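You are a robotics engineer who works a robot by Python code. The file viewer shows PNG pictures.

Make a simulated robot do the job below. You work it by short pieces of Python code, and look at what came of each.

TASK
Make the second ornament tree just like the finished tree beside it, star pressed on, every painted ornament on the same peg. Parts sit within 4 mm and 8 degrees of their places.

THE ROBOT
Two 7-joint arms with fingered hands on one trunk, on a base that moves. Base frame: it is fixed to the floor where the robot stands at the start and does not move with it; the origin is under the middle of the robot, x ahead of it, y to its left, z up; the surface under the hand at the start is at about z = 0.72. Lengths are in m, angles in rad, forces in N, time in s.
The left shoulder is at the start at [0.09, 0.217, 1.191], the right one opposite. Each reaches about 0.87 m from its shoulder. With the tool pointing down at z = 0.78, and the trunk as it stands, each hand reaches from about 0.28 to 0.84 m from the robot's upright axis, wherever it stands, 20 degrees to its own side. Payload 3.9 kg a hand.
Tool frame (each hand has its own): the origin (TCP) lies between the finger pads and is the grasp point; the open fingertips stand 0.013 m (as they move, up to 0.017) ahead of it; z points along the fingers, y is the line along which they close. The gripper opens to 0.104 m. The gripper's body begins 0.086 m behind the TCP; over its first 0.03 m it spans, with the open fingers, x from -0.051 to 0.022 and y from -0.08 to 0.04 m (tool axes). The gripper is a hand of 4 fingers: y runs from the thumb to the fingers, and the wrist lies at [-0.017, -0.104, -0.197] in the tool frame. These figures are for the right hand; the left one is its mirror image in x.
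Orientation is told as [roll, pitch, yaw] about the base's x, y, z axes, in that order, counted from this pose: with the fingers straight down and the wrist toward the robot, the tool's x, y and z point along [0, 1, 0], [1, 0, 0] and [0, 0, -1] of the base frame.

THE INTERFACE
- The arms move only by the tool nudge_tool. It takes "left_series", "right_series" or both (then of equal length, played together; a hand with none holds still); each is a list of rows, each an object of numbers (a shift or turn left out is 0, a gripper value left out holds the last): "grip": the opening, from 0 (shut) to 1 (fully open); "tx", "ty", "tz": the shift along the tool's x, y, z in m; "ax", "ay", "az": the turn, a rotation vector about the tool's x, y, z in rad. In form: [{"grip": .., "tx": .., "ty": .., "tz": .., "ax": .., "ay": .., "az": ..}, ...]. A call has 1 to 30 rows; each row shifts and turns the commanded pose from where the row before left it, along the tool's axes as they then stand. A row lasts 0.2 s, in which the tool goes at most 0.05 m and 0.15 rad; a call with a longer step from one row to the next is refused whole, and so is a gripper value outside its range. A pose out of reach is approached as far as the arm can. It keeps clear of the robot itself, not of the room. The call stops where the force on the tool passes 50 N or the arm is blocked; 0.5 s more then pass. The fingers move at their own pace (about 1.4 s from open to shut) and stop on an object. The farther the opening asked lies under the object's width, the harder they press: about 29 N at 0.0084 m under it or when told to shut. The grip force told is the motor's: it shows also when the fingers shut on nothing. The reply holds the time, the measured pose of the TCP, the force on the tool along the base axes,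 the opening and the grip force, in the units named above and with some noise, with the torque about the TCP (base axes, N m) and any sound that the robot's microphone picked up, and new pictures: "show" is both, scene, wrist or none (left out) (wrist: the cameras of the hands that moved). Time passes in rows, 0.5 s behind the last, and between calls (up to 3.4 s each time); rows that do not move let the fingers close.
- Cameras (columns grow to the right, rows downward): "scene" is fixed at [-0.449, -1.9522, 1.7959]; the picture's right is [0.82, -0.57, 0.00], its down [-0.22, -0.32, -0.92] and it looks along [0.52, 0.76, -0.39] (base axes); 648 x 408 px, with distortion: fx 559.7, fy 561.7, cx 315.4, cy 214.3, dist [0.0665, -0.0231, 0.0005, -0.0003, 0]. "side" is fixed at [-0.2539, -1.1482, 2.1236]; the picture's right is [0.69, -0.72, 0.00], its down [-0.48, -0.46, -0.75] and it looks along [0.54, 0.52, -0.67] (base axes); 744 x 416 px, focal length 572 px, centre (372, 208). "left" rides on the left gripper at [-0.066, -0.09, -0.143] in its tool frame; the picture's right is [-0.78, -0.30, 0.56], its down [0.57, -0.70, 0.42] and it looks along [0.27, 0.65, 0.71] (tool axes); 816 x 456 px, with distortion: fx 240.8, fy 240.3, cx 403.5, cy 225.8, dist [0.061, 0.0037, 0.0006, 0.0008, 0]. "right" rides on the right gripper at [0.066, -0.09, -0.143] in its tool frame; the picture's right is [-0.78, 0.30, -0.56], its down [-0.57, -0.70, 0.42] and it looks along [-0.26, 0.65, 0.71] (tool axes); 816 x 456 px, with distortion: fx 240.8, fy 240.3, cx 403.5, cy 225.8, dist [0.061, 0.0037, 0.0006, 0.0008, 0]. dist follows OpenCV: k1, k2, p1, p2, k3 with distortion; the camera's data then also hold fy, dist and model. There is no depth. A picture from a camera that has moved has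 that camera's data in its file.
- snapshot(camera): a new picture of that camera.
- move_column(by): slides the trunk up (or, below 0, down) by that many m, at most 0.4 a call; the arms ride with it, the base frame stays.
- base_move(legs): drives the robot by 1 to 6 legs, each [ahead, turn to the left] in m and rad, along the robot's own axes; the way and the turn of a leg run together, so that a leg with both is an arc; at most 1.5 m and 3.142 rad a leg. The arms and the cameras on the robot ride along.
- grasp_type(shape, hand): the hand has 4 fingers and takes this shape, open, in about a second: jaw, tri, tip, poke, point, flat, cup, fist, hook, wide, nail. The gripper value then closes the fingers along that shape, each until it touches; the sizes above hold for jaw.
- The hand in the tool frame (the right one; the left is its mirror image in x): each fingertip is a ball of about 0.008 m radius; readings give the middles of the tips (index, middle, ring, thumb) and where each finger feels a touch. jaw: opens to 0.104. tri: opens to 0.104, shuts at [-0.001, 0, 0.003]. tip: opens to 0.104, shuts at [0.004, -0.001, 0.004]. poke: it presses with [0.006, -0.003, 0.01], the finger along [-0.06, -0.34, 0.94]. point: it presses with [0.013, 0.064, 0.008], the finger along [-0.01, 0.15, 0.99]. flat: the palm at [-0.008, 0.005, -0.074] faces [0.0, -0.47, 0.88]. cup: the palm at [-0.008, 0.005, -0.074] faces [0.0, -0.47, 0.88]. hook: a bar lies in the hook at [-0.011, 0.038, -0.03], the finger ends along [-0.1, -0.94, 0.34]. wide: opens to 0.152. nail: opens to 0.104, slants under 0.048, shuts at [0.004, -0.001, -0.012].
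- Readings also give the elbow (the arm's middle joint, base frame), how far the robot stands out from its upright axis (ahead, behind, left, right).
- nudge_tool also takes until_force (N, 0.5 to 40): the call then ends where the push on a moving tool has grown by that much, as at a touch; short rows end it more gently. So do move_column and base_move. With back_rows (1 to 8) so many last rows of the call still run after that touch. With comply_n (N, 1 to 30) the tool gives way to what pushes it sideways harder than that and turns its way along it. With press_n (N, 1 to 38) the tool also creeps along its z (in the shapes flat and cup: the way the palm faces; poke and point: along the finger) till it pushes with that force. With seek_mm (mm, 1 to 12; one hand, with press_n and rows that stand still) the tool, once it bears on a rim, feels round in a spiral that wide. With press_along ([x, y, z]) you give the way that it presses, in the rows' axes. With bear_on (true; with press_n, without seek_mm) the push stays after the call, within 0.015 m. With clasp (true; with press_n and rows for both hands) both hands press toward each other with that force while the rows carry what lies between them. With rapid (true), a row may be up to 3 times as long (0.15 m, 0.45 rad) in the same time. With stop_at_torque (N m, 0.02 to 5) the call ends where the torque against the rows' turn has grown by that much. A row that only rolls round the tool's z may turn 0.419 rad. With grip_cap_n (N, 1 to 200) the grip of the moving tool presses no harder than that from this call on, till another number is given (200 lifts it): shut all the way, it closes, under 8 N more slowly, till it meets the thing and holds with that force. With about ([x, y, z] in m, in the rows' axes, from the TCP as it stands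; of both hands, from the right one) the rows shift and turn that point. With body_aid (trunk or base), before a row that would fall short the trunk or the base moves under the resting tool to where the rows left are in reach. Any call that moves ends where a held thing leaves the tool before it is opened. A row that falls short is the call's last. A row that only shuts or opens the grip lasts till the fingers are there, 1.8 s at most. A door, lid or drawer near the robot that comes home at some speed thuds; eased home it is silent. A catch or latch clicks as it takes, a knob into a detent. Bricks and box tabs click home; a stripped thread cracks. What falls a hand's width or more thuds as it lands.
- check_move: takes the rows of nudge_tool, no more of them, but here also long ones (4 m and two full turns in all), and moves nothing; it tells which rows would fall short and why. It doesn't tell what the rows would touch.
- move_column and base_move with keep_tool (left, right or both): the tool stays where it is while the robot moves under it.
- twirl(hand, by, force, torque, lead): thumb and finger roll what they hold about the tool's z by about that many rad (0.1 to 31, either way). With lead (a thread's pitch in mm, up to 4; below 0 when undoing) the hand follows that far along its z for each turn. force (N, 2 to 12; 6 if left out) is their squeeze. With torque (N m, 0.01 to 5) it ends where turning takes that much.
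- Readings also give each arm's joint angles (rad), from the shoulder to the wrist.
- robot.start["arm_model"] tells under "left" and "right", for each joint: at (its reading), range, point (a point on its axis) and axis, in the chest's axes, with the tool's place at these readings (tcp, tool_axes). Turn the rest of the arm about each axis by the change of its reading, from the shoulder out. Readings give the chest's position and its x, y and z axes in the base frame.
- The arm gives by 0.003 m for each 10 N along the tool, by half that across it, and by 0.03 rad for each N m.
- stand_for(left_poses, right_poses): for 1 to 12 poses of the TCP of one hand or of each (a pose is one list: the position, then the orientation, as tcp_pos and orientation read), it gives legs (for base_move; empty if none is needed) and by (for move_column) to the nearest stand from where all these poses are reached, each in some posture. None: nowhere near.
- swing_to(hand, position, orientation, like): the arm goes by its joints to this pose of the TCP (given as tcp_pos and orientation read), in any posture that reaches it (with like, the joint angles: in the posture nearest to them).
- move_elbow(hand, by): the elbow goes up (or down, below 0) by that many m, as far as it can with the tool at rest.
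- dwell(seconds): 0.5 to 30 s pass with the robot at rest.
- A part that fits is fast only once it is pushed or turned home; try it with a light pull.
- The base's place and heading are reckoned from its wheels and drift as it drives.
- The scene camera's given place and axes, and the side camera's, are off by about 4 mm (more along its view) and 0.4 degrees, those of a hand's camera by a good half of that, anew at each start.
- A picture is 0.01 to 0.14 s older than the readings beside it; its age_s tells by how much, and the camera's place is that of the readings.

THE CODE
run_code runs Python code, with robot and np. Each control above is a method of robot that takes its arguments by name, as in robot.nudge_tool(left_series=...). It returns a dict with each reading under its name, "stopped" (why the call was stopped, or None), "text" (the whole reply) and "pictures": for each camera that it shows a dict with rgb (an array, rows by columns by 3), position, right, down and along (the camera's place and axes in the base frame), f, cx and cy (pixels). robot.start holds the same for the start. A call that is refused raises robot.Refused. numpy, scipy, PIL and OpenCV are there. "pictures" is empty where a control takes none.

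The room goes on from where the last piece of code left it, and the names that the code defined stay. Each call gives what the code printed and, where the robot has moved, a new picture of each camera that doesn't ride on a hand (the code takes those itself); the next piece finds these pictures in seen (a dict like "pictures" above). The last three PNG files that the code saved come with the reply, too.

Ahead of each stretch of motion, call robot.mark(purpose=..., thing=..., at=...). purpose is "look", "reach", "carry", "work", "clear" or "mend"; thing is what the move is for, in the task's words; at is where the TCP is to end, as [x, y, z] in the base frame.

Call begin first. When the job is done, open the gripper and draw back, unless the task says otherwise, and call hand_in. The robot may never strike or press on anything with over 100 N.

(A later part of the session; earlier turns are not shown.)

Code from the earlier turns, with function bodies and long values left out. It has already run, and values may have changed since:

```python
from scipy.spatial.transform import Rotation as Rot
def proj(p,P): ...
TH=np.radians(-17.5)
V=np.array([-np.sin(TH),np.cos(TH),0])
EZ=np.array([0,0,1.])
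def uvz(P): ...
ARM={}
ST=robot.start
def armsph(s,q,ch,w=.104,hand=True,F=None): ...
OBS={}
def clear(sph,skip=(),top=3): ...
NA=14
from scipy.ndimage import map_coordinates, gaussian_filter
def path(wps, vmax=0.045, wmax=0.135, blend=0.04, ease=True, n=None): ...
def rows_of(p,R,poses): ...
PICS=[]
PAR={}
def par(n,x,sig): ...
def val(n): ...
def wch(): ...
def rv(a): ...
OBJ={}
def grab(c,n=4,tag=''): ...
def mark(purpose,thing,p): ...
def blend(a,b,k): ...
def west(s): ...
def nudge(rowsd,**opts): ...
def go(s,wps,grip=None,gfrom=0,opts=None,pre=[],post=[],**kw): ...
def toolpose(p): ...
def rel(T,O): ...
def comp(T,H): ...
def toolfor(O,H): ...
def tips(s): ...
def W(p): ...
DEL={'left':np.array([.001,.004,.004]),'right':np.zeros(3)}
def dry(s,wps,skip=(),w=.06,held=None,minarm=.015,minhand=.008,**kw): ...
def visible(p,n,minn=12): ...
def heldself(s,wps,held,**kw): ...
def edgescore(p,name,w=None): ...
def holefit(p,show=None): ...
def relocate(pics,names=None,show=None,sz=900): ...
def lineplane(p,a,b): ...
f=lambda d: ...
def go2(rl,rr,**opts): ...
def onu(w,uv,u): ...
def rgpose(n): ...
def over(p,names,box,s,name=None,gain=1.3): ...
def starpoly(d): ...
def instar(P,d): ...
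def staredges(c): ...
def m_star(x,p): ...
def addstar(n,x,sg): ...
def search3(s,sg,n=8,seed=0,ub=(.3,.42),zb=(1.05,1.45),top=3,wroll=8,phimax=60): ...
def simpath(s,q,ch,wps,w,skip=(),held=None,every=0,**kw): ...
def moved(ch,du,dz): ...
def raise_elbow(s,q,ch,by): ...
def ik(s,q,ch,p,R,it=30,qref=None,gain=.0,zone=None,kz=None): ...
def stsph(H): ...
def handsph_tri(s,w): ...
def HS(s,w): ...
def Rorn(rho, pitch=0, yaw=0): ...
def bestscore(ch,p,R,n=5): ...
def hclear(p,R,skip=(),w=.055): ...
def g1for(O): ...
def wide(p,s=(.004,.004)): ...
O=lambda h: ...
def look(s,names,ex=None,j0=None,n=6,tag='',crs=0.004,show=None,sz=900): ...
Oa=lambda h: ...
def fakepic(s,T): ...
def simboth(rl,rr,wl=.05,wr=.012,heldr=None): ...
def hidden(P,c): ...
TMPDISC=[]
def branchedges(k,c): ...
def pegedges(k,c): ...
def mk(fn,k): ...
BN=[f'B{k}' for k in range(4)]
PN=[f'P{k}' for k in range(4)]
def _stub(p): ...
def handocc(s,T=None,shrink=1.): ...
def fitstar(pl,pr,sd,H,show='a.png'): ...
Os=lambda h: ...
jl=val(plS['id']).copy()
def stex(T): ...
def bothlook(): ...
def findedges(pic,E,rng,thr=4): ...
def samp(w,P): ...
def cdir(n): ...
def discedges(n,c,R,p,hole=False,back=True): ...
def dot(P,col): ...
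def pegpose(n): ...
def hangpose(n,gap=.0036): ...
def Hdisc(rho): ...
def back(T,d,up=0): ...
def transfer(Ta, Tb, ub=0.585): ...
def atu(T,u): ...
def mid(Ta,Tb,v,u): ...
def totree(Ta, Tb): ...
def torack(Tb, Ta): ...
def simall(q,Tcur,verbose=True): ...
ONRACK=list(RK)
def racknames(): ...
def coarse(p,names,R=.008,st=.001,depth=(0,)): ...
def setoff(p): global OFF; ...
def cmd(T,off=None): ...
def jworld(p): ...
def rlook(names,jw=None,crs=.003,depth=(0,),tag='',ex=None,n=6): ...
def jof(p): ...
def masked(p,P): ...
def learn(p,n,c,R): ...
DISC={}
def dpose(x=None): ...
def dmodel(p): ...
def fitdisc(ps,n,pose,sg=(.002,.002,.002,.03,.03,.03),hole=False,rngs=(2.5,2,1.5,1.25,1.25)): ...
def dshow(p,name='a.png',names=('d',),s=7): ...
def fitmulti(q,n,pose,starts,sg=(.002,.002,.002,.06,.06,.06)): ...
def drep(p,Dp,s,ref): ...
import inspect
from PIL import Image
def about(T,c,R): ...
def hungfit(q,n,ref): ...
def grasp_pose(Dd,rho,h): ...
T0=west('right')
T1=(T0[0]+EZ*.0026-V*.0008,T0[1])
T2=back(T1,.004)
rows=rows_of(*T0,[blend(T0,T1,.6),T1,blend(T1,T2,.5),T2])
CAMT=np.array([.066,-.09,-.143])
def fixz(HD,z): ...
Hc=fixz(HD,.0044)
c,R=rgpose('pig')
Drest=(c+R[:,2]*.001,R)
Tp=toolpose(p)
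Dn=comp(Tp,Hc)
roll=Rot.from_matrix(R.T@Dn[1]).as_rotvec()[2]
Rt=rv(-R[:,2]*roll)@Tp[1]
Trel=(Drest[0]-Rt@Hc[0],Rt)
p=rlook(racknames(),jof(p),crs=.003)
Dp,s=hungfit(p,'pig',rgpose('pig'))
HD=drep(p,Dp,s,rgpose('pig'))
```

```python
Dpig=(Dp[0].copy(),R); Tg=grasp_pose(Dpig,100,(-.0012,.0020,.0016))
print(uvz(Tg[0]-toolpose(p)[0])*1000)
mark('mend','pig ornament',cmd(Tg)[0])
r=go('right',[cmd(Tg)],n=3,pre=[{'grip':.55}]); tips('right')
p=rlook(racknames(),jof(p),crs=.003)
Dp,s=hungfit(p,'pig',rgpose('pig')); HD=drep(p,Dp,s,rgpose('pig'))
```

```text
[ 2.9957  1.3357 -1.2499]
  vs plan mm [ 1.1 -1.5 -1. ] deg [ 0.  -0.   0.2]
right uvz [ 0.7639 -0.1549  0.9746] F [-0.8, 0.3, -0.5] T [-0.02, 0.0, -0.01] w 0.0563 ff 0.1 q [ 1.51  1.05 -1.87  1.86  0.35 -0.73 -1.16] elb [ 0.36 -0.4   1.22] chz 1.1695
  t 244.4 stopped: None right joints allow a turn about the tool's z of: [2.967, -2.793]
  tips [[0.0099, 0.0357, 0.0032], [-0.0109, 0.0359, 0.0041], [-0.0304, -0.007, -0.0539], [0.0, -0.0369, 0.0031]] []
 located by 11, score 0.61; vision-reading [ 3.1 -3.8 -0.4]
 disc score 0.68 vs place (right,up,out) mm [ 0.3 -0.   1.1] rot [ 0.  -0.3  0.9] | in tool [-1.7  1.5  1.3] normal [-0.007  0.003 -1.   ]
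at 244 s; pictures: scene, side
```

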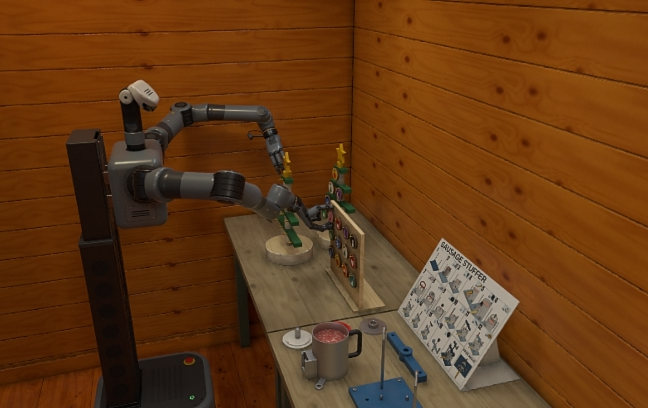

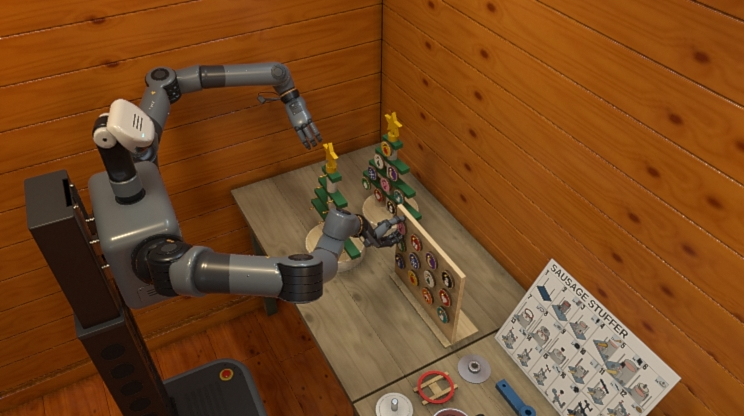

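```python
mark('reach','pig ornament',west('right')[0])
r=nudge({'right':[{'grip':.40}]},grip_cap_n=5); tips('right')
p=rlook(racknames(),jof(p),crs=.002)
Dp,s=fitmulti([p],'pig',Dp,[np.zeros(3),np.array([0,0,-.002]),np.array([.001,0,0])],sg=(.001,.001,.001,.04,.04,.04)); HD=drep(p,Dp,s,rgpose('pig')); dshow(p)
print(list(OBS))
```

```text
vs plan mm [ 0.5 -1.  -0.3] deg [-0.1 -0.  -0. ]
right uvz [ 0.7638 -0.1549  0.975 ] F [0.2, -0.5, 1.1] T [-0.01, 0.0, 0.03] w 0.0459 ff 5.1 q [ 1.51  1.05 -1.87  1.86  0.35 -0.73 -1.16] elb [ 0.36 -0.4   1.22] chz 1.1695
  t 245.5 stopped: None left_mean force: [-0.13, 0.11, 0.01] right_mean force: [0.08, -0.1, 0.34] right_touch: [[0.0057, 0.0218, 0.004], [-0.0098, 0.026, 0.0042], -, [-0.0011, -0.025, 0.0034]] right joints allow a turn about the tool's z of: [2.967, -2.793]
  tips [[0.009, 0.0289, 0.0044], [-0.0116, 0.0309, 0.0041], [-0.03, -0.0062, -0.0579], [0.0004, -0.0316, 0.003]] ['right_touch: [[0.0057, 0.0218, 0.004], [-0.0098, 0.026, 0.0042], None, [-0.0011, -0.025, 0.0034]]']
 located by 11, score 0.60; vision-reading [ 3.2 -4.6 -0.2]
 disc score 0.09 vs place (right,up,out) mm [-0.5  0.2  0.9] rot [ 0.9 -5.5  0.3] | in tool [-3.3  2.   1.6] normal [-0.091  0.032 -0.995]
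['table', 'back', 'lwall', 'base2', 'pole', 'mbase', 'mtrunk', 'mb0', 'mo0', 'mb1', 'mo1', 'mb2', 'mo2', 'mb3', 'mo3', 'mstar', 'rack', 'rackorn', 'rackfoot', 'card', 'stack', 't4', 't3', 't2', 't1', 'pot', 'lowstuff', 'farstuff', 'nstar', 'sock_']
at 246 s; pictures: scene, side, a.png
```

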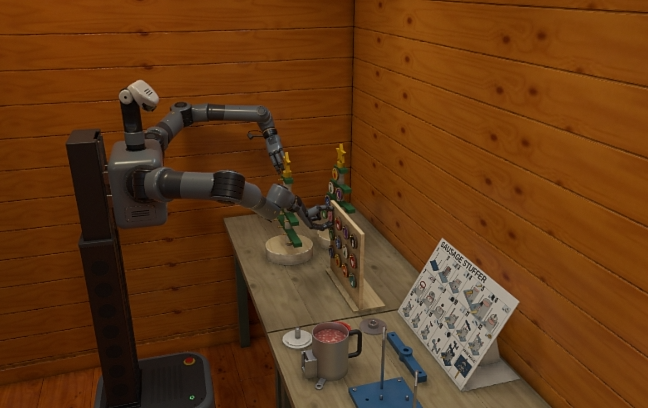

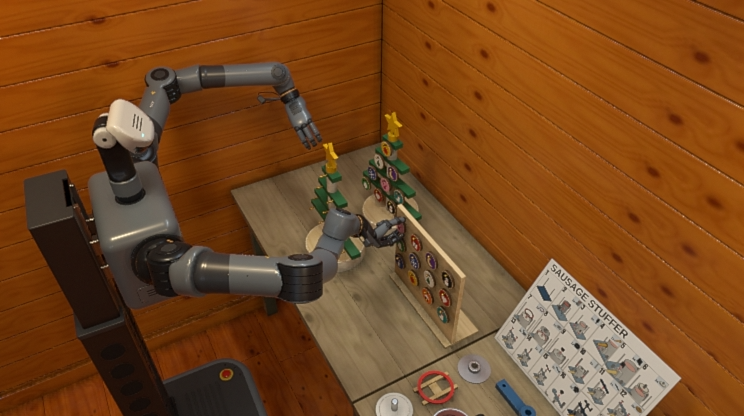

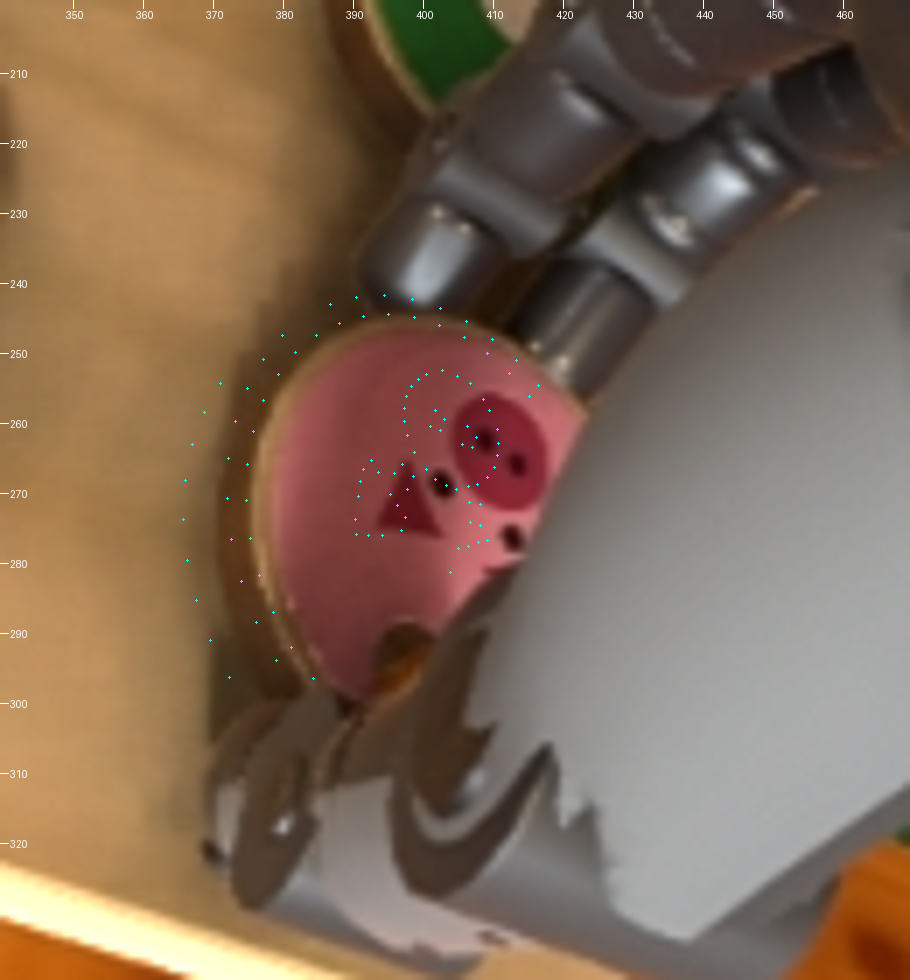

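```python
def dsearch(q,n,pose,rx=.006,ry=.004,rr=16,st=.00075):
    w=W(q); DISC.update(base=pose,n=n,hole=False); par('d',np.zeros(6),(.002,)*3+(.03,)*3); val('d')[:]=0; OBJ['d']=(['d','dd'],dmodel)
    c,R=pose; E=dmodel(w)[:,:7]; E=E[E[:,6]>0]; L=(E[:,:3]-c)@R; Tn=E[:,3:6]@R
    g=[gaussian_filter(q['rgb'][...,k].astype(float),.8) for k in range(3)]; G=[np.gradient(a) for a in g]; best=(-1,)
    for a in np.radians(np.arange(-rr,rr+.1,2)):
        Rr=R@rv(EZ*a); P0=L@Rr.T+c; T0=Tn@Rr.T
        uv=proj(w,P0); t=proj(w,P0+T0*1e-4)-uv; t/=np.linalg.norm(t,axis=1)[:,None]+1e-12; nn=np.c_[-t[:,1],t[:,0]]
        for x in np.arange(-rx,rx+1e-6,st):
            for y in np.arange(-ry,ry+1e-6,st):
                uv=proj(w,P0+R[:,0]*x+R[:,1]*y); cc=[uv[:,1],uv[:,0]]
                s=np.sqrt(sum((map_coordinates(gx,cc,order=1)*nn[:,0]+map_coordinates(gy,cc,order=1)*nn[:,1])**2 for gy,gx in G)); s=np.minimum(s,10).mean()
                if s>best[0]: best=(s,c+R[:,0]*x+R[:,1]*y,Rr)
    return best[1],best[2]
def heldfit(q,n,pose,sg=(.0015,.0015,.0007,.03,.03,.05),**kw):
    P=dsearch(q,n,pose,**kw); Dq=fitdisc([q],n,P,sg=sg,rngs=(2,1.5,1.25,1.25)); return Dq,edgescore(q,'d')
import time; t0=time.time()
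Dp,s=heldfit(p,'pig',Dpig); HD=drep(p,Dp,s,rgpose('pig')); dshow(p); print(time.time()-t0)
def holeoff(Dp,ref): return (ref[1].T@(Dp[0]+Dp[1][:,1]*.016-ref[0]-ref[1][:,1]*.0185)*1000).round(1)
print('hole vs peg',holeoff(Dp,rgpose('pig')))
```

```text
disc score 0.65 vs place (right,up,out) mm [-4.8 -0.1  0.8] rot [ -0.1   0.8 -12.4] | in tool [-7.5  3.1  1.7] normal [ 0.015 -0.002 -1.   ]
2.3276116847991943
hole vs peg [-1.4 -3.   0.7]
at 246 s; pictures: a.png
```

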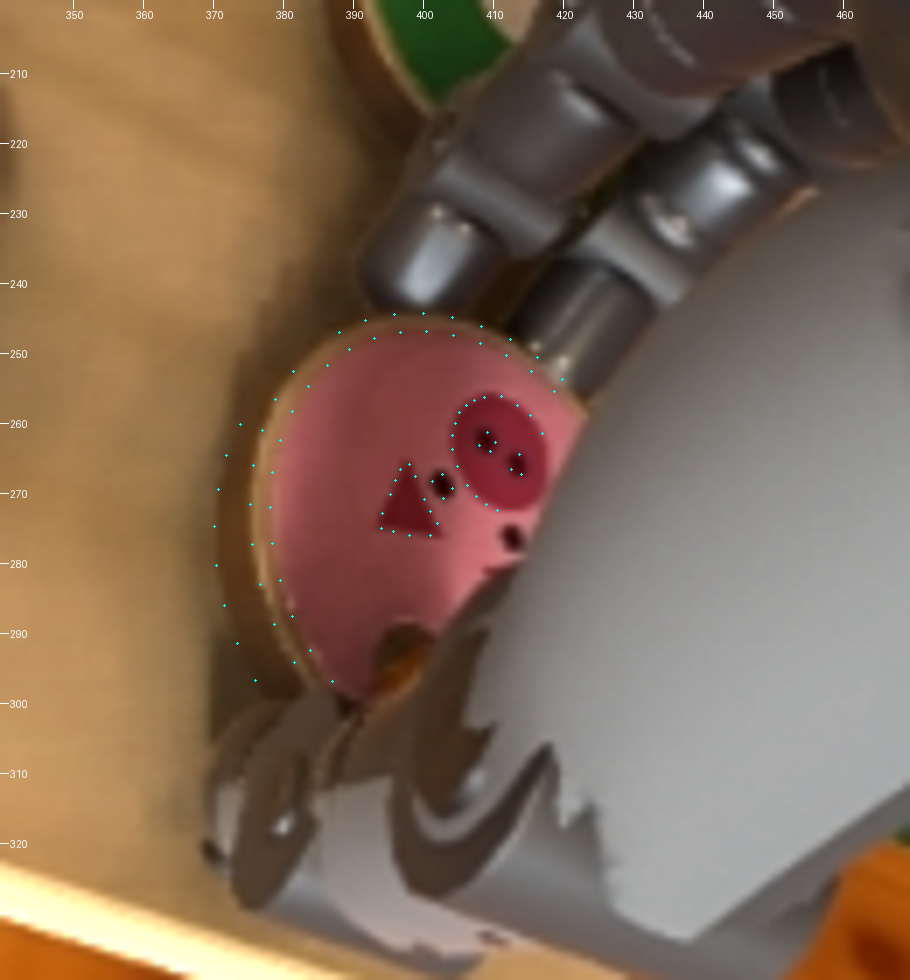

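```python
T0=west('right'); T1=(T0[0]+EZ*.0025-V*.0011,T0[1]); T2=back(T1,.004)
mark('carry','pig ornament',T2[0])
r=nudge({'right':rows_of(*T0,[blend(T0,T1,.6),T1,blend(T1,T2,.5),T2])}); tips('right')
p=rlook(racknames(),jof(p),crs=.002)
Dp,s=heldfit(p,'pig',comp(toolpose(p),HD),rx=.003,ry=.002,rr=8); HD=drep(p,Dp,s,rgpose('pig')); dshow(p); print('hole vs peg',holeoff(Dp,rgpose('pig')))
```

```text
vs plan mm [ 0.6  1.4 -0.1] deg [-0.1  0.   0.2]
right uvz [ 0.76   -0.154   0.9776] F [-0.5, -0.1, -0.5] T [-0.01, 0.03, -0.02] w 0.0442 ff 4.4 q [ 1.51  1.07 -1.87  1.88  0.35 -0.74 -1.16] elb [ 0.36 -0.41  1.22] chz 1.1695
  t 246.6 stopped: None right_touch: [[0.007, 0.022, 0.0039], [-0.0099, 0.0253, 0.0031], -, [-0.001, -0.0256, 0.0027]] right joints allow a turn about the tool's z of: [2.967, -2.793]
  tips [[0.0092, 0.0286, 0.0043], [-0.0116, 0.0309, 0.0041], [-0.0295, -0.0047, -0.0626], [0.0004, -0.0316, 0.003]] ['right_touch: [[0.007, 0.022, 0.0039], [-0.0099, 0.0253, 0.0031], None, [-0.001, -0.0256, 0.0027]]']
 located by 11, score 0.60; vision-reading [ 3.4 -5.9 -0.7]
 disc score 0.65 vs place (right,up,out) mm [-4.5  2.1  4.1] rot [ -0.4   1.6 -12.1] | in tool [-7.6  3.1  1.9] normal [ 0.026 -0.008 -1.   ]
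hole vs peg [-1.2 -0.8  3.9]
at 247 s; pictures: scene, side, a.png
```

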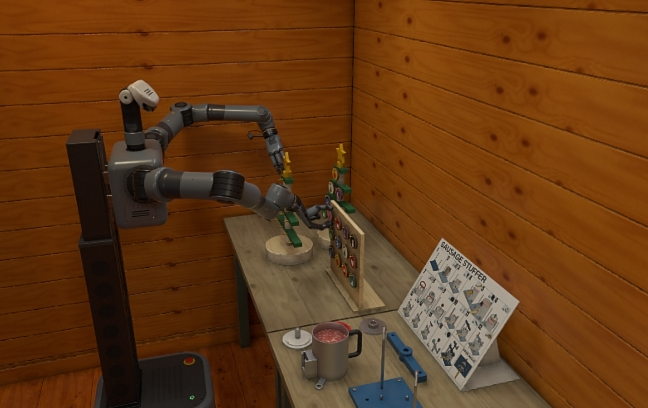

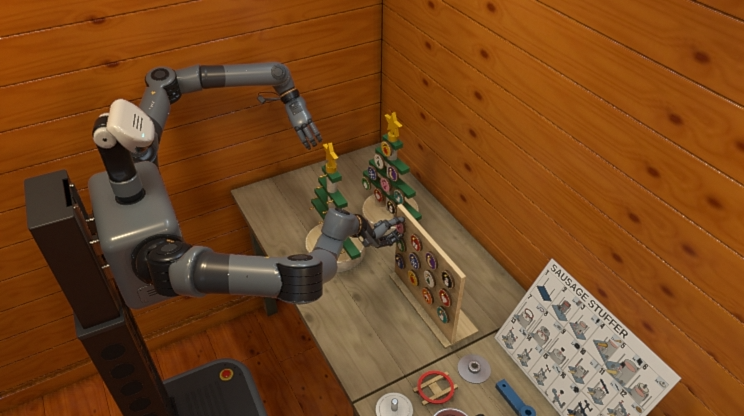

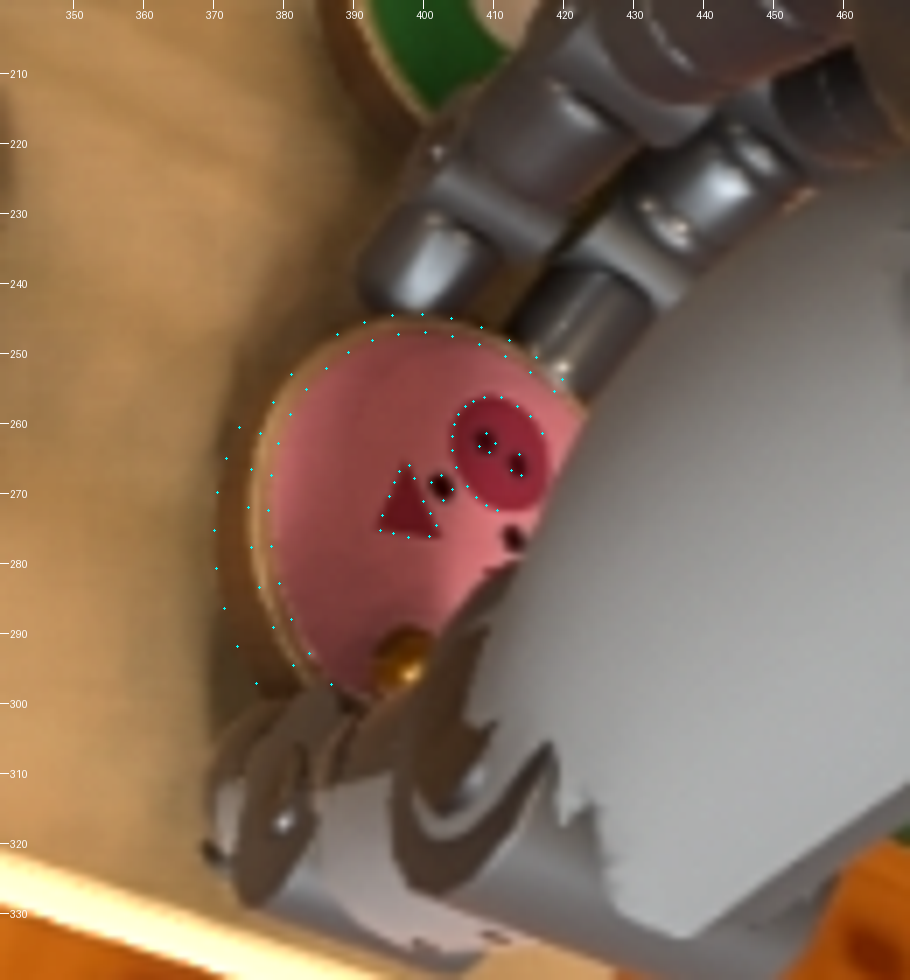

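```python
print({k:OBS[k] for k in ['t1','t2','t3','t4','sock_','stack','rackorn']})
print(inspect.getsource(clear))
HD=fixz(HD,.0010); print(HD[0]*1000)
def heldsph(HD): 
    a=np.arange(0,6.28,.52); P=np.c_[np.cos(a)*.021,np.sin(a)*.021,-.004+0*a]; return np.c_[P@HD[1].T+HD[0],np.full(len(a),.005)]
n='pig'; Tp=toolpose(p); ho=holeoff(comp(Tp,HD),rgpose(n))/1000; Rr=rgpose(n)[1]
T1=(Tp[0]-Rr[:,0]*ho[0]-Rr[:,1]*ho[1]+Rr[:,2]*.001,Tp[1]); Ta=(T1[0]+Rr[:,2]*.019,T1[1])
c,R=hangpose(n,.034); Tb=toolfor((c+EZ*.0025,R),HD)
print(ho,uvz(Ta[0]),uvz(Tb[0]),np.degrees(Rot.from_matrix(Tb[1]@Ta[1].T).as_rotvec()))
wps=[cmd(T) for T in [Ta]+totree(Ta,Tb)]
print([uvz(w[0]).round(3) for w in wps])
dry('right',wps,skip=('rackorn','rack'),w=.046,held=heldsph(HD),vmax=.03)
heldself('right',wps,None,vmax=.03)
simpath('right',np.array(ST['right_joint angles']),wch(),[west('right')]+wps+[cmd(toolfor(hangpose(n),HD))],.046,held=heldsph(HD),every=1,vmax=.03)
```

```text
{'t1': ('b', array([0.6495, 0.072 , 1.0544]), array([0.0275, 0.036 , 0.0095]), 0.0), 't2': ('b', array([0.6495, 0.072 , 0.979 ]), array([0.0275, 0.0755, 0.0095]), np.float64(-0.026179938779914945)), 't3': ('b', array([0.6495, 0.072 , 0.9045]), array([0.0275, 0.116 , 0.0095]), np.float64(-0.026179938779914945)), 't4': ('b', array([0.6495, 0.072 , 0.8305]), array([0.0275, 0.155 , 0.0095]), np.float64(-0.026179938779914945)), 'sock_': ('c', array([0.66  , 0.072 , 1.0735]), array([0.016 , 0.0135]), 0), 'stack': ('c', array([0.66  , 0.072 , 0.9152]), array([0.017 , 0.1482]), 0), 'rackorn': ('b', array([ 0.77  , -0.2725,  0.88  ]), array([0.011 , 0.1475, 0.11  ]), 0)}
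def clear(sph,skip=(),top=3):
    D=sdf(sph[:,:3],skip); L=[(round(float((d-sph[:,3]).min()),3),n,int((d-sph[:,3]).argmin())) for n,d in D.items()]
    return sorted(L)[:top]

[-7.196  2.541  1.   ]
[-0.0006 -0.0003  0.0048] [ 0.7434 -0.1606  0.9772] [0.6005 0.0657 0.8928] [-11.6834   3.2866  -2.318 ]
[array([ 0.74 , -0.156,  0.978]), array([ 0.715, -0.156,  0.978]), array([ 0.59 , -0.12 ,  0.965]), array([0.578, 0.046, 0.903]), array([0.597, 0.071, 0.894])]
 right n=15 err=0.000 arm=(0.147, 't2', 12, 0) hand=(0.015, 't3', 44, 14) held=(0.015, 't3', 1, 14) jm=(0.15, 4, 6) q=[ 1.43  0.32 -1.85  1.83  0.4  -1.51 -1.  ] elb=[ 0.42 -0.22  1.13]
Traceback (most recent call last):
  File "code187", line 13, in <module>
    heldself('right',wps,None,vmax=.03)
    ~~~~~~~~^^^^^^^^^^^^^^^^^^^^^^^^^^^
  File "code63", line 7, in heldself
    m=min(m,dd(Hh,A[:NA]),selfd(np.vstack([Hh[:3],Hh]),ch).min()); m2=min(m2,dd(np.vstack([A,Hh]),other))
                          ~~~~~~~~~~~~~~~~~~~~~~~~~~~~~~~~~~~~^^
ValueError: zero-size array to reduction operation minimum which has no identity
at 247 s; pictures: scene, side
```

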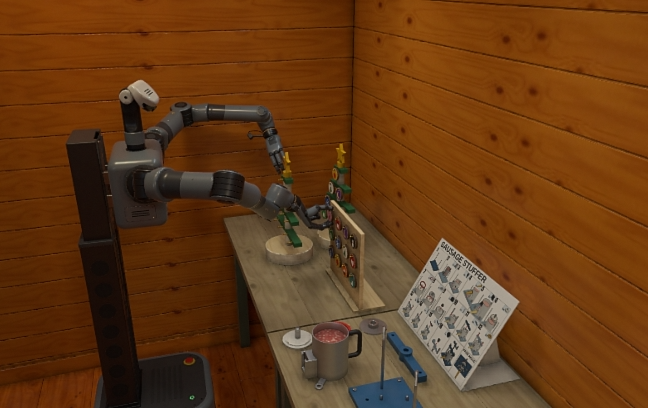

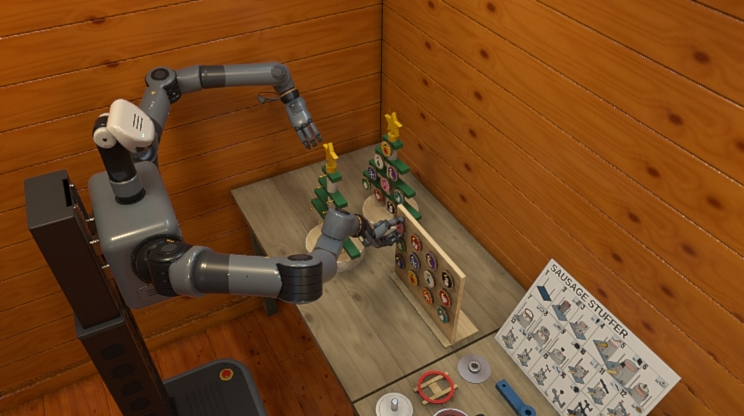

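```python
print(ARM['right']['rng'].round(2).tolist(),TH)
def armgap(s,poses):
    q=np.array(ST[s+'_joint angles']); ch=wch(); o='right' if s=='left' else 'left'; B=armsph(o,np.array(ST[o+'_joint angles']),ch,float(ST[o+'_width'])); m=9
    for pp,RR in poses:
        q,e,F=ik(s,q,ch,pp,RR); A=armsph(s,q,ch,.05,F=F); m=min(m,(np.linalg.norm(A[:,None,:3]-B[None,:,:3],axis=2)-A[:,None,3]-B[None,:,3]).min())
    return round(m,3)
def simposes(poses,w=.046,held=None,skip=(),every=0,q=None,s='right'):
    q=np.array(ST[s+'_joint angles']) if q is None else q; ch=wch(); m=ARM[s]; out=[]
    for i,(pp,RR) in enumerate(poses):
        q0=q; q,err,F=ik(s,q,ch,pp,RR); sph=armsph(s,q,ch,w,F=F); sph[NA:-4,:3]+=RR@DEL[s]; mg=np.minimum(q-m['rng'][:,0],m['rng'][:,1]-q)
        out.append(((*clear(sph[:NA],skip,1)[0],i),(*clear(sph[NA:],tuple(skip)+('table',),1)[0],i),(round(float(mg.min()),2),int(mg.argmin())+1,i),err,(*clear(np.c_[held[:,:3]@RR.T+pp,held[:,3]],tuple(skip)+('table',),1)[0],i) if held is not None else (9,),np.abs(q-q0).max(),clear(sph[NA:],[k for k in OBS if k!='table'],1)[0][0]))
        if every and i%every==0: print('   ',i,uvz(pp).round(3),q.round(2),uvz(F[2][3]).round(2),out[-1][0][:2],out[-1][1][:3],out[-1][4][:2])
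    print(' n',len(poses),'arm',min(o[0] for o in out),'hand',min(o[1] for o in out),'held',min(o[4] for o in out),'table',min(o[6] for o in out),'jm',min(o[2] for o in out),'err',round(max(o[3] for o in out),3),'dq',round(max(o[5] for o in out),2),'q',q.round(2),'elb',uvz(F[2][3]).round(2))
    return q
def carryposes(n,Tp,HD,gap=.030,vmax=.04):
    ho=holeoff(comp(Tp,HD),rgpose(n))/1000; Rr=rgpose(n)[1]
    T1=(Tp[0]-Rr[:,0]*ho[0]-Rr[:,1]*ho[1],Tp[1]); L=.0235-ho[2]; out=lambda d:(T1[0]+Rr[:,2]*d,T1[1]); Ta=out(L)
    c,R=hangpose(n,gap); Tb=toolfor((c+EZ*.0025,R),HD)
    first=([blend(Tp,T1,.6)] if np.linalg.norm(ho[:2])>.0012 else [])+[out(.0003),out(L*.2),out(L*.55),Ta]
    P=path([Ta]+totree(Ta,Tb),vmax=vmax,blend=.035)
    return first+P
poses=[cmd(T) for T in carryposes(n,Tp,HD,.034)]
simposes(poses+[cmd(toolfor(hangpose(n),HD))],held=heldsph(HD),every=1); print(armgap('right',poses))
```

```text
[[-1.15, 2.97], [-0.4, 2.57], [-2.57, 2.57], [0.03, 2.51], [-2.86, 2.86], [-2.01, 2.01], [-3.0, 3.0]] -0.30543261909900765
    0 [ 0.759 -0.155  0.978] [ 1.51  1.07 -1.87  1.88  0.35 -0.74 -1.16] [ 0.36 -0.4   1.22] (0.143, 't2') (-0.013, 'rackorn', 7) (-0.011, 'rackorn')
    1 [ 0.756 -0.155  0.978] [ 1.51  1.08 -1.87  1.89  0.34 -0.74 -1.16] [ 0.36 -0.41  1.22] (0.145, 't2') (-0.009, 'rackorn', 7) (-0.008, 'rackorn')
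    2 [ 0.749 -0.156  0.978] [ 1.51  1.09 -1.87  1.92  0.33 -0.75 -1.15] [ 0.35 -0.41  1.22] (0.146, 't2') (-0.003, 'rackorn', 7) (-0.001, 'rackorn')
    3 [ 0.741 -0.156  0.978] [ 1.51  1.11 -1.87  1.95  0.32 -0.77 -1.14] [ 0.35 -0.41  1.22] (0.149, 't2') (0.005, 'rackorn', 7) (0.007, 'rackorn')
    4 [ 0.72  -0.154  0.977] [ 1.5   1.14 -1.88  2.02  0.28 -0.81 -1.12] [ 0.34 -0.42  1.22] (0.154, 't2') (0.026, 'rackorn', 7) (0.028, 'rackorn')
    5 [ 0.683 -0.146  0.974] [ 1.49  1.18 -1.89  2.15  0.23 -0.91 -1.09] [ 0.34 -0.43  1.22] (0.165, 't2') (0.062, 't3', 26) (0.065, 'rackorn')
    6 [ 0.646 -0.136  0.971] [ 1.47  1.19 -1.9   2.26  0.18 -1.01 -1.05] [ 0.33 -0.43  1.22] (0.179, 't2') (0.053, 't3', 26) (0.075, 't3')
    7 [ 0.611 -0.124  0.966] [ 1.45  1.18 -1.92  2.35  0.14 -1.12 -1.02] [ 0.33 -0.43  1.21] (0.197, 't2') (0.059, 't3', 26) (0.064, 't3')
    8 [ 0.591 -0.102  0.958] [ 1.44  1.08 -1.93  2.37  0.14 -1.24 -0.99] [ 0.35 -0.41  1.2 ] (0.2, 't2') (0.042, 't3', 19) (0.046, 't3')
    9 [ 0.586 -0.067  0.945] [ 1.44  0.92 -1.92  2.31  0.19 -1.35 -0.97] [ 0.38 -0.38  1.19] (0.189, 't1') (0.021, 't3', 19) (0.026, 't3')
    10 [ 0.584 -0.031  0.932] [ 1.44  0.75 -1.9   2.22  0.24 -1.43 -0.96] [ 0.4  -0.34  1.17] (0.181, 't1') (0.023, 't3', 7) (0.025, 't3')
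    11 [0.581 0.004 0.918] [ 1.43  0.6  -1.88  2.12  0.3  -1.49 -0.96] [ 0.42 -0.3   1.16] (0.18, 't1') (0.028, 't3', 19) (0.028, 't3')
    12 [0.582 0.039 0.905] [ 1.43  0.45 -1.87  1.99  0.35 -1.53 -0.97] [ 0.42 -0.26  1.14] (0.179, 't1') (0.032, 't3', 44) (0.028, 't3')
    13 [0.591 0.062 0.897] [ 1.43  0.36 -1.86  1.89  0.39 -1.52 -0.99] [ 0.42 -0.23  1.14] (0.171, 't2') (0.021, 't3', 44) (0.02, 't3')
    14 [0.597 0.071 0.894] [ 1.43  0.32 -1.85  1.83  0.4  -1.51 -1.  ] [ 0.42 -0.22  1.13] (0.165, 't2') (0.015, 't3', 44) (0.015, 't3')
    15 [0.627 0.071 0.891] [ 1.43  0.32 -1.85  1.75  0.41 -1.43 -1.04] [ 0.42 -0.22  1.13] (0.135, 't2') (-0.003, 't3', 44) (-0.013, 't3')
 n 16 arm (0.135, 't2', 12, 15) hand (-0.013, 'rackorn', 7, 0) held (-0.013, 't3', 2, 15) table 0.115 jm (0.14, 4, 8) err 0.0 dq 0.16 q [ 1.43  0.32 -1.85  1.75  0.41 -1.43 -1.04] elb [ 0.42 -0.22  1.13]
0.216
at 247 s; pictures: none, as the robot has not moved
```

```python
mark('carry','pig ornament',poses[-1][0])
r=nudge({'right':rows_of(*west('right'),poses)}); tips('right')
ONRACK.remove('pig') if 'pig' in ONRACK else None
print(BN,PN)
p=grab('right',6); pl=grab('left',6)
im=Image.new('RGB',(816*2,456)); im.paste(Image.fromarray(p['rgb']),(0,0)); im.paste(Image.fromarray(pl['rgb']),(816,0)); im.save('a.png')
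```

```text
vs plan mm [-0.1  0.4  0.1] deg [-0.   0.  -0.4]
right uvz [0.5966 0.0712 0.8937] F [0.7, -0.6, 0.3] T [-0.01, 0.01, 0.0] w 0.0442 ff 4.6 q [ 1.44  0.32 -1.85  1.84  0.42 -1.52 -1.  ] elb [ 0.42 -0.22  1.13] chz 1.1636
  t 250.1 stopped: None right_touch: [[0.0058, 0.0221, 0.0041], [-0.0102, 0.026, 0.0041], -, [-0.0021, -0.025, 0.003]] right joints allow a turn about the tool's z of: [3.84, -1.396]
  tips [[0.0092, 0.0286, 0.0043], [-0.0111, 0.0321, 0.0045], [-0.0295, -0.0047, -0.0626], [-0.0015, -0.0307, 0.0034]] ['right_touch: [[0.0058, 0.0221, 0.0041], [-0.0102, 0.026, 0.0041], None, [-0.0021, -0.025, 0.003]]']
['B0', 'B1', 'B2', 'B3'] ['P0', 'P1', 'P2', 'P3']
at 250 s; pictures: scene, side, a.png
```

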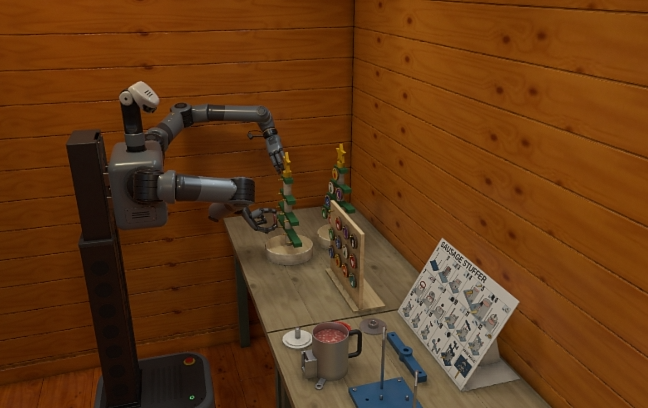

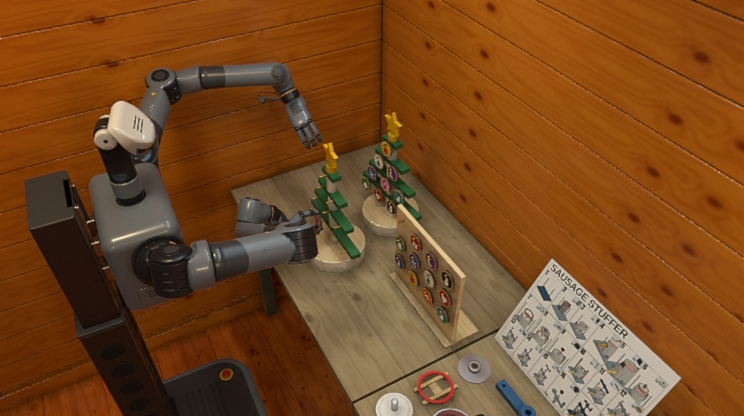

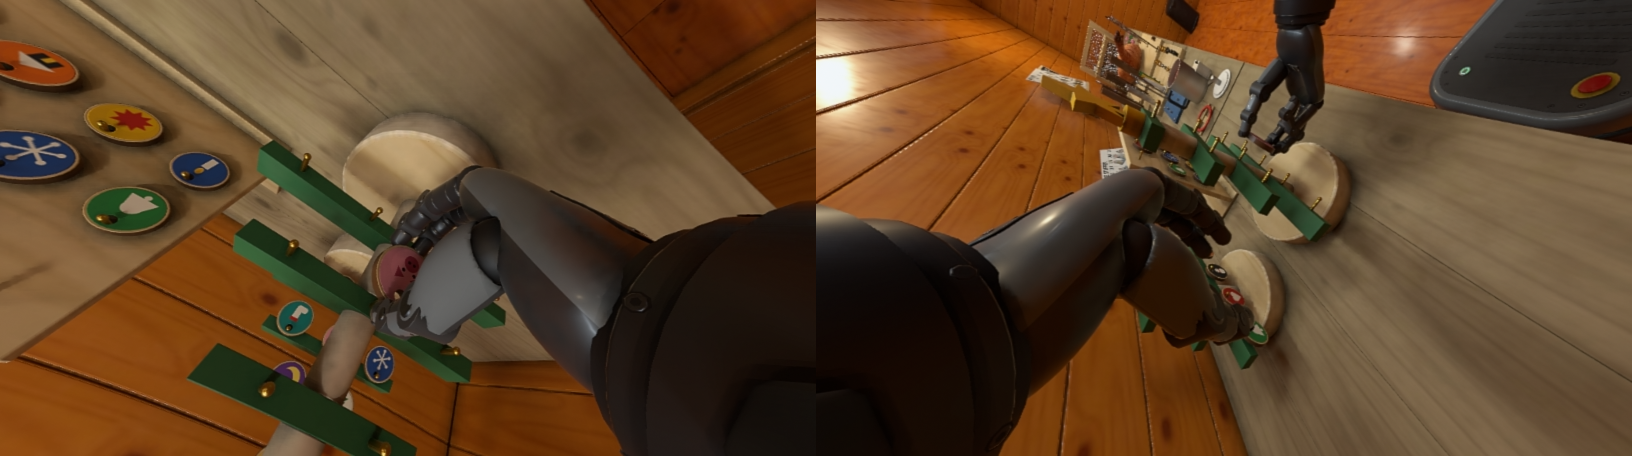

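```python
jrack=jof(PICS[-3])
p=rlook(BN[:3]+PN[:3]+racknames(),None,crs=.010,depth=(-.006,0,.006))
over(p,BN+PN+racknames(),(0,0,560,456),2.5,'a.png')
Dp,s=heldfit(p,'pig',comp(toolpose(p),HD),rx=.003,ry=.002,rr=8); HD2=drep(p,Dp,s,hangpose('pig')); dshow(p,'b.png',('d','P1','B1')); print('hole vs peg',holeoff(Dp,hangpose('pig')))
```

```text
 located by 12, score 0.61; vision-reading [ 2.6 -4.5 -0.1]
 disc score 0.65 vs place (right,up,out) mm [-1.7  2.5 31.3] rot [ 0.4 -0.4  1.3] | in tool [-8.   3.2  1.3] normal [ 0.025  0.    -1.   ]
hole vs peg [-2.1  0.  31.4]
at 250 s; pictures: a.png, b.png
```

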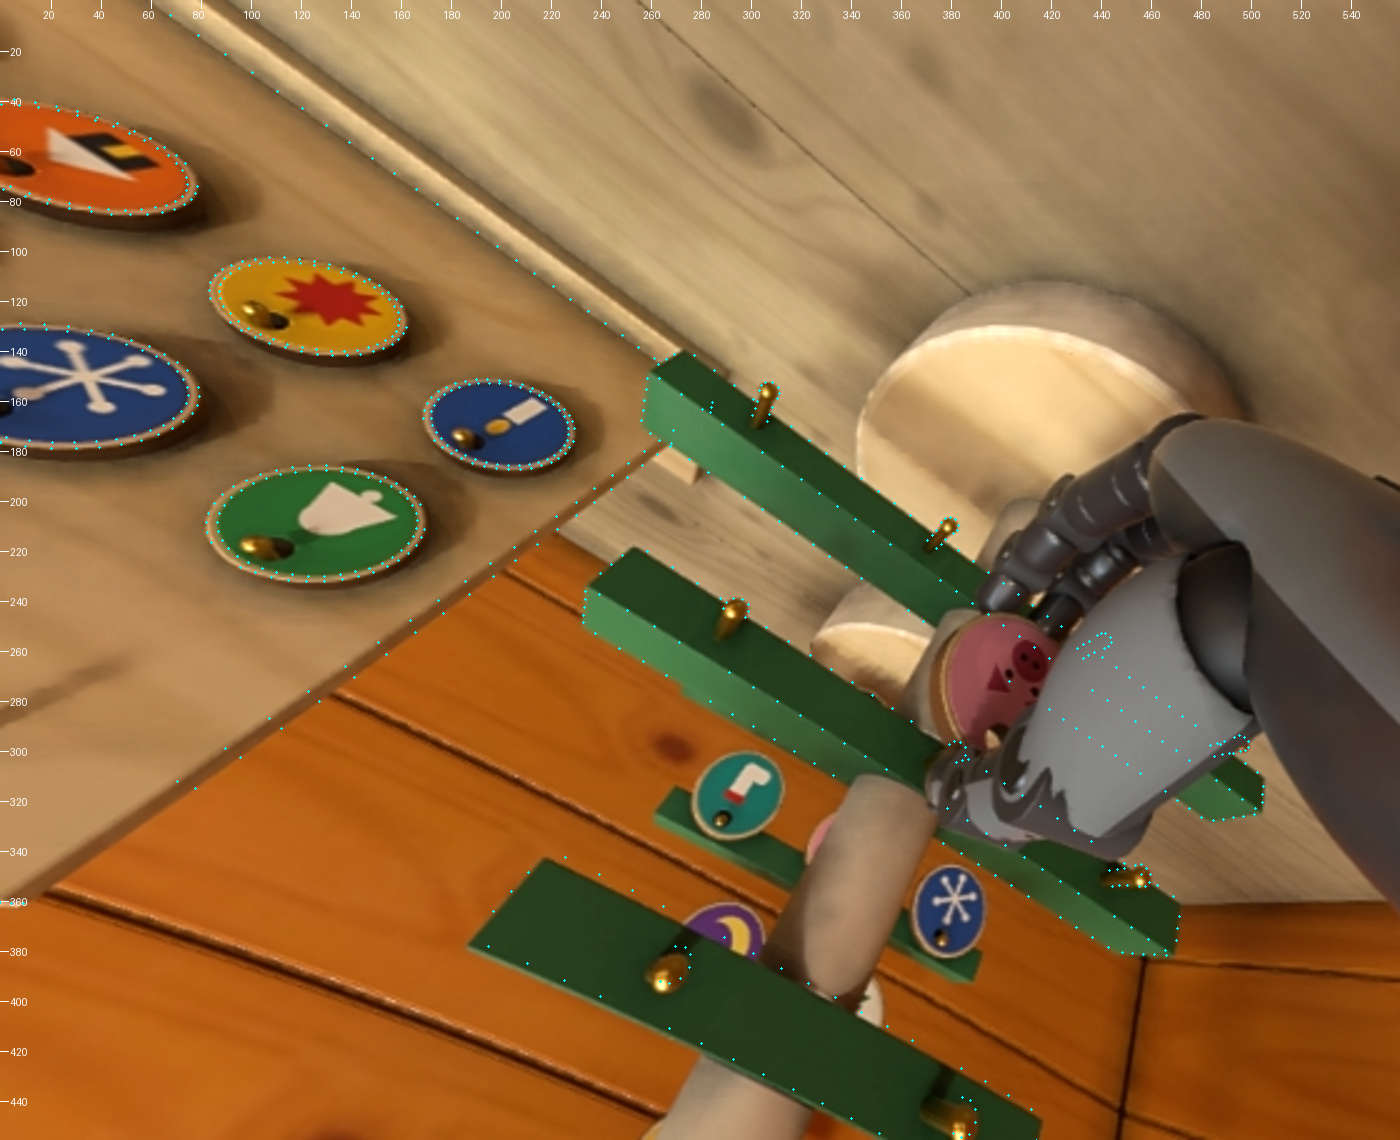

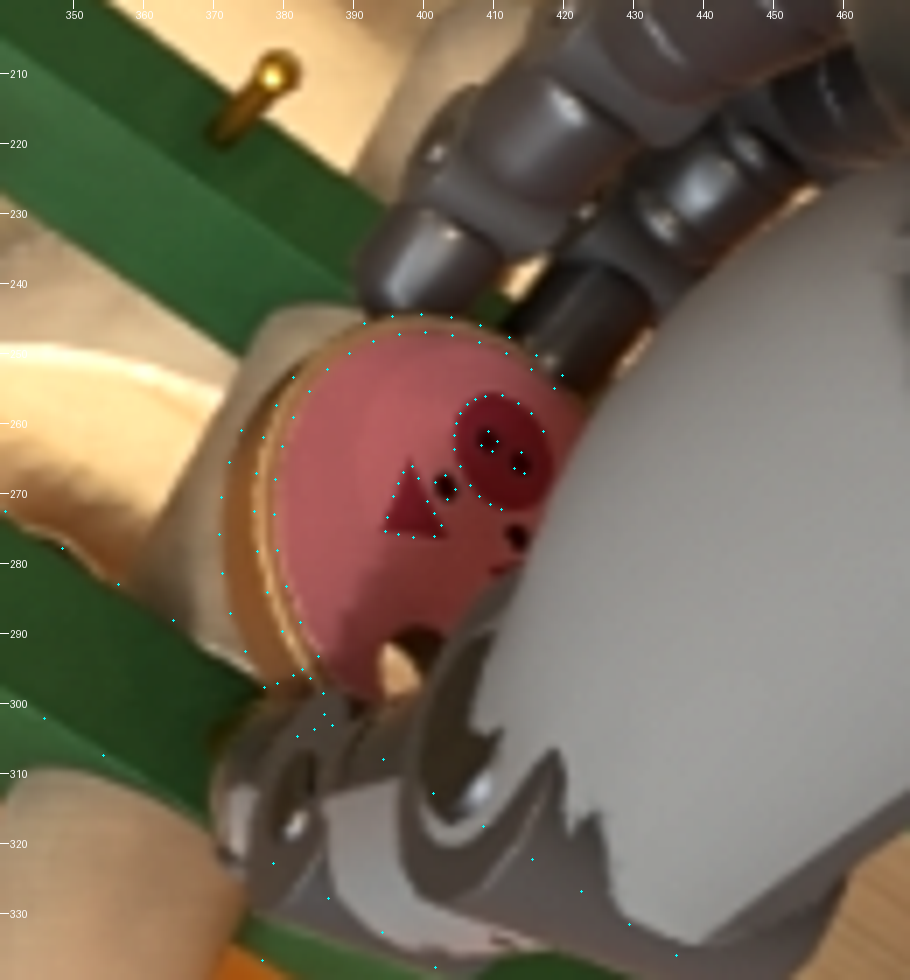

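```python
for k in range(4): print(k,uvz(val(f'T{k}')[:3]).round(4),np.degrees(val(f'T{k}')[3:]).round(2),PAR[f'T{k}']['s'])
TMPDISC[:]=[Dp]
pl=look('left',BN+PN,None,jl,crs=.003)
over(pl,BN+PN+['d'],(300,80,540,260),6,'b.png')
TS={k:val(f'T{k}').copy() for k in range(4)}
obs=[(p,k) for k in BN+PN+racknames() if visible(p,k)]+[(pl,k) for k in BN+PN if visible(pl,k)]
print([ (q['id'],k,round(edgescore(q,k),2)) for q,k in obs])
```

```text
0 [0.6601 0.0719 0.8408] [-17.7    0.04   0.08] [0.0007 0.0007 0.0007 0.03   0.004  0.004 ]
1 [0.6599 0.0723 0.915 ] [-17.97   0.07   0.14] [0.0007 0.0007 0.0007 0.03   0.004  0.004 ]
2 [0.66   0.0719 0.9886] [-18.55   0.28  -0.25] [0.0007 0.0007 0.0007 0.03   0.004  0.004 ]
3 [0.6598 0.071  1.0633] [-16.29  -0.22  -0.04] [0.0007 0.0007 0.0007 0.03   0.004  0.004 ]
 located by ['B0', 'B1', 'B2', 'B3', 'P0', 'P1', 'P2', 'P3'] j [ 1.3  3.3 -1.7 -5.4  3.4  0.5] score 0.6
[('j132', 'B0', np.float64(0.67)), ('j132', 'B1', np.float64(0.54)), ('j132', 'B2', np.float64(0.03)), ('j132', 'P0', np.float64(0.68)), ('j132', 'P1', np.float64(0.43)), ('j132', 'P2', np.float64(0.14)), ('j132', 'g_bell', np.float64(0.88)), ('j132', 'g_flake', np.float64(0.8)), ('j132', 'g_candle', np.float64(0.86)), ('j132', 'g_sun', np.float64(0.71)), ('j132', 'g_house', np.float64(0.77)), ('j132', 'rack', np.float64(0.8)), ('j133', 'B0', np.float64(0.62)), ('j133', 'B1', np.float64(0.67)), ('j133', 'B2', np.float64(0.63)), ('j133', 'B3', np.float64(0.65)), ('j133', 'P0', np.float64(0.62)), ('j133', 'P1', np.float64(0.6)), ('j133', 'P2', np.float64(0.6)), ('j133', 'P3', np.float64(0.38))]
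at 250 s; pictures: b.png
```

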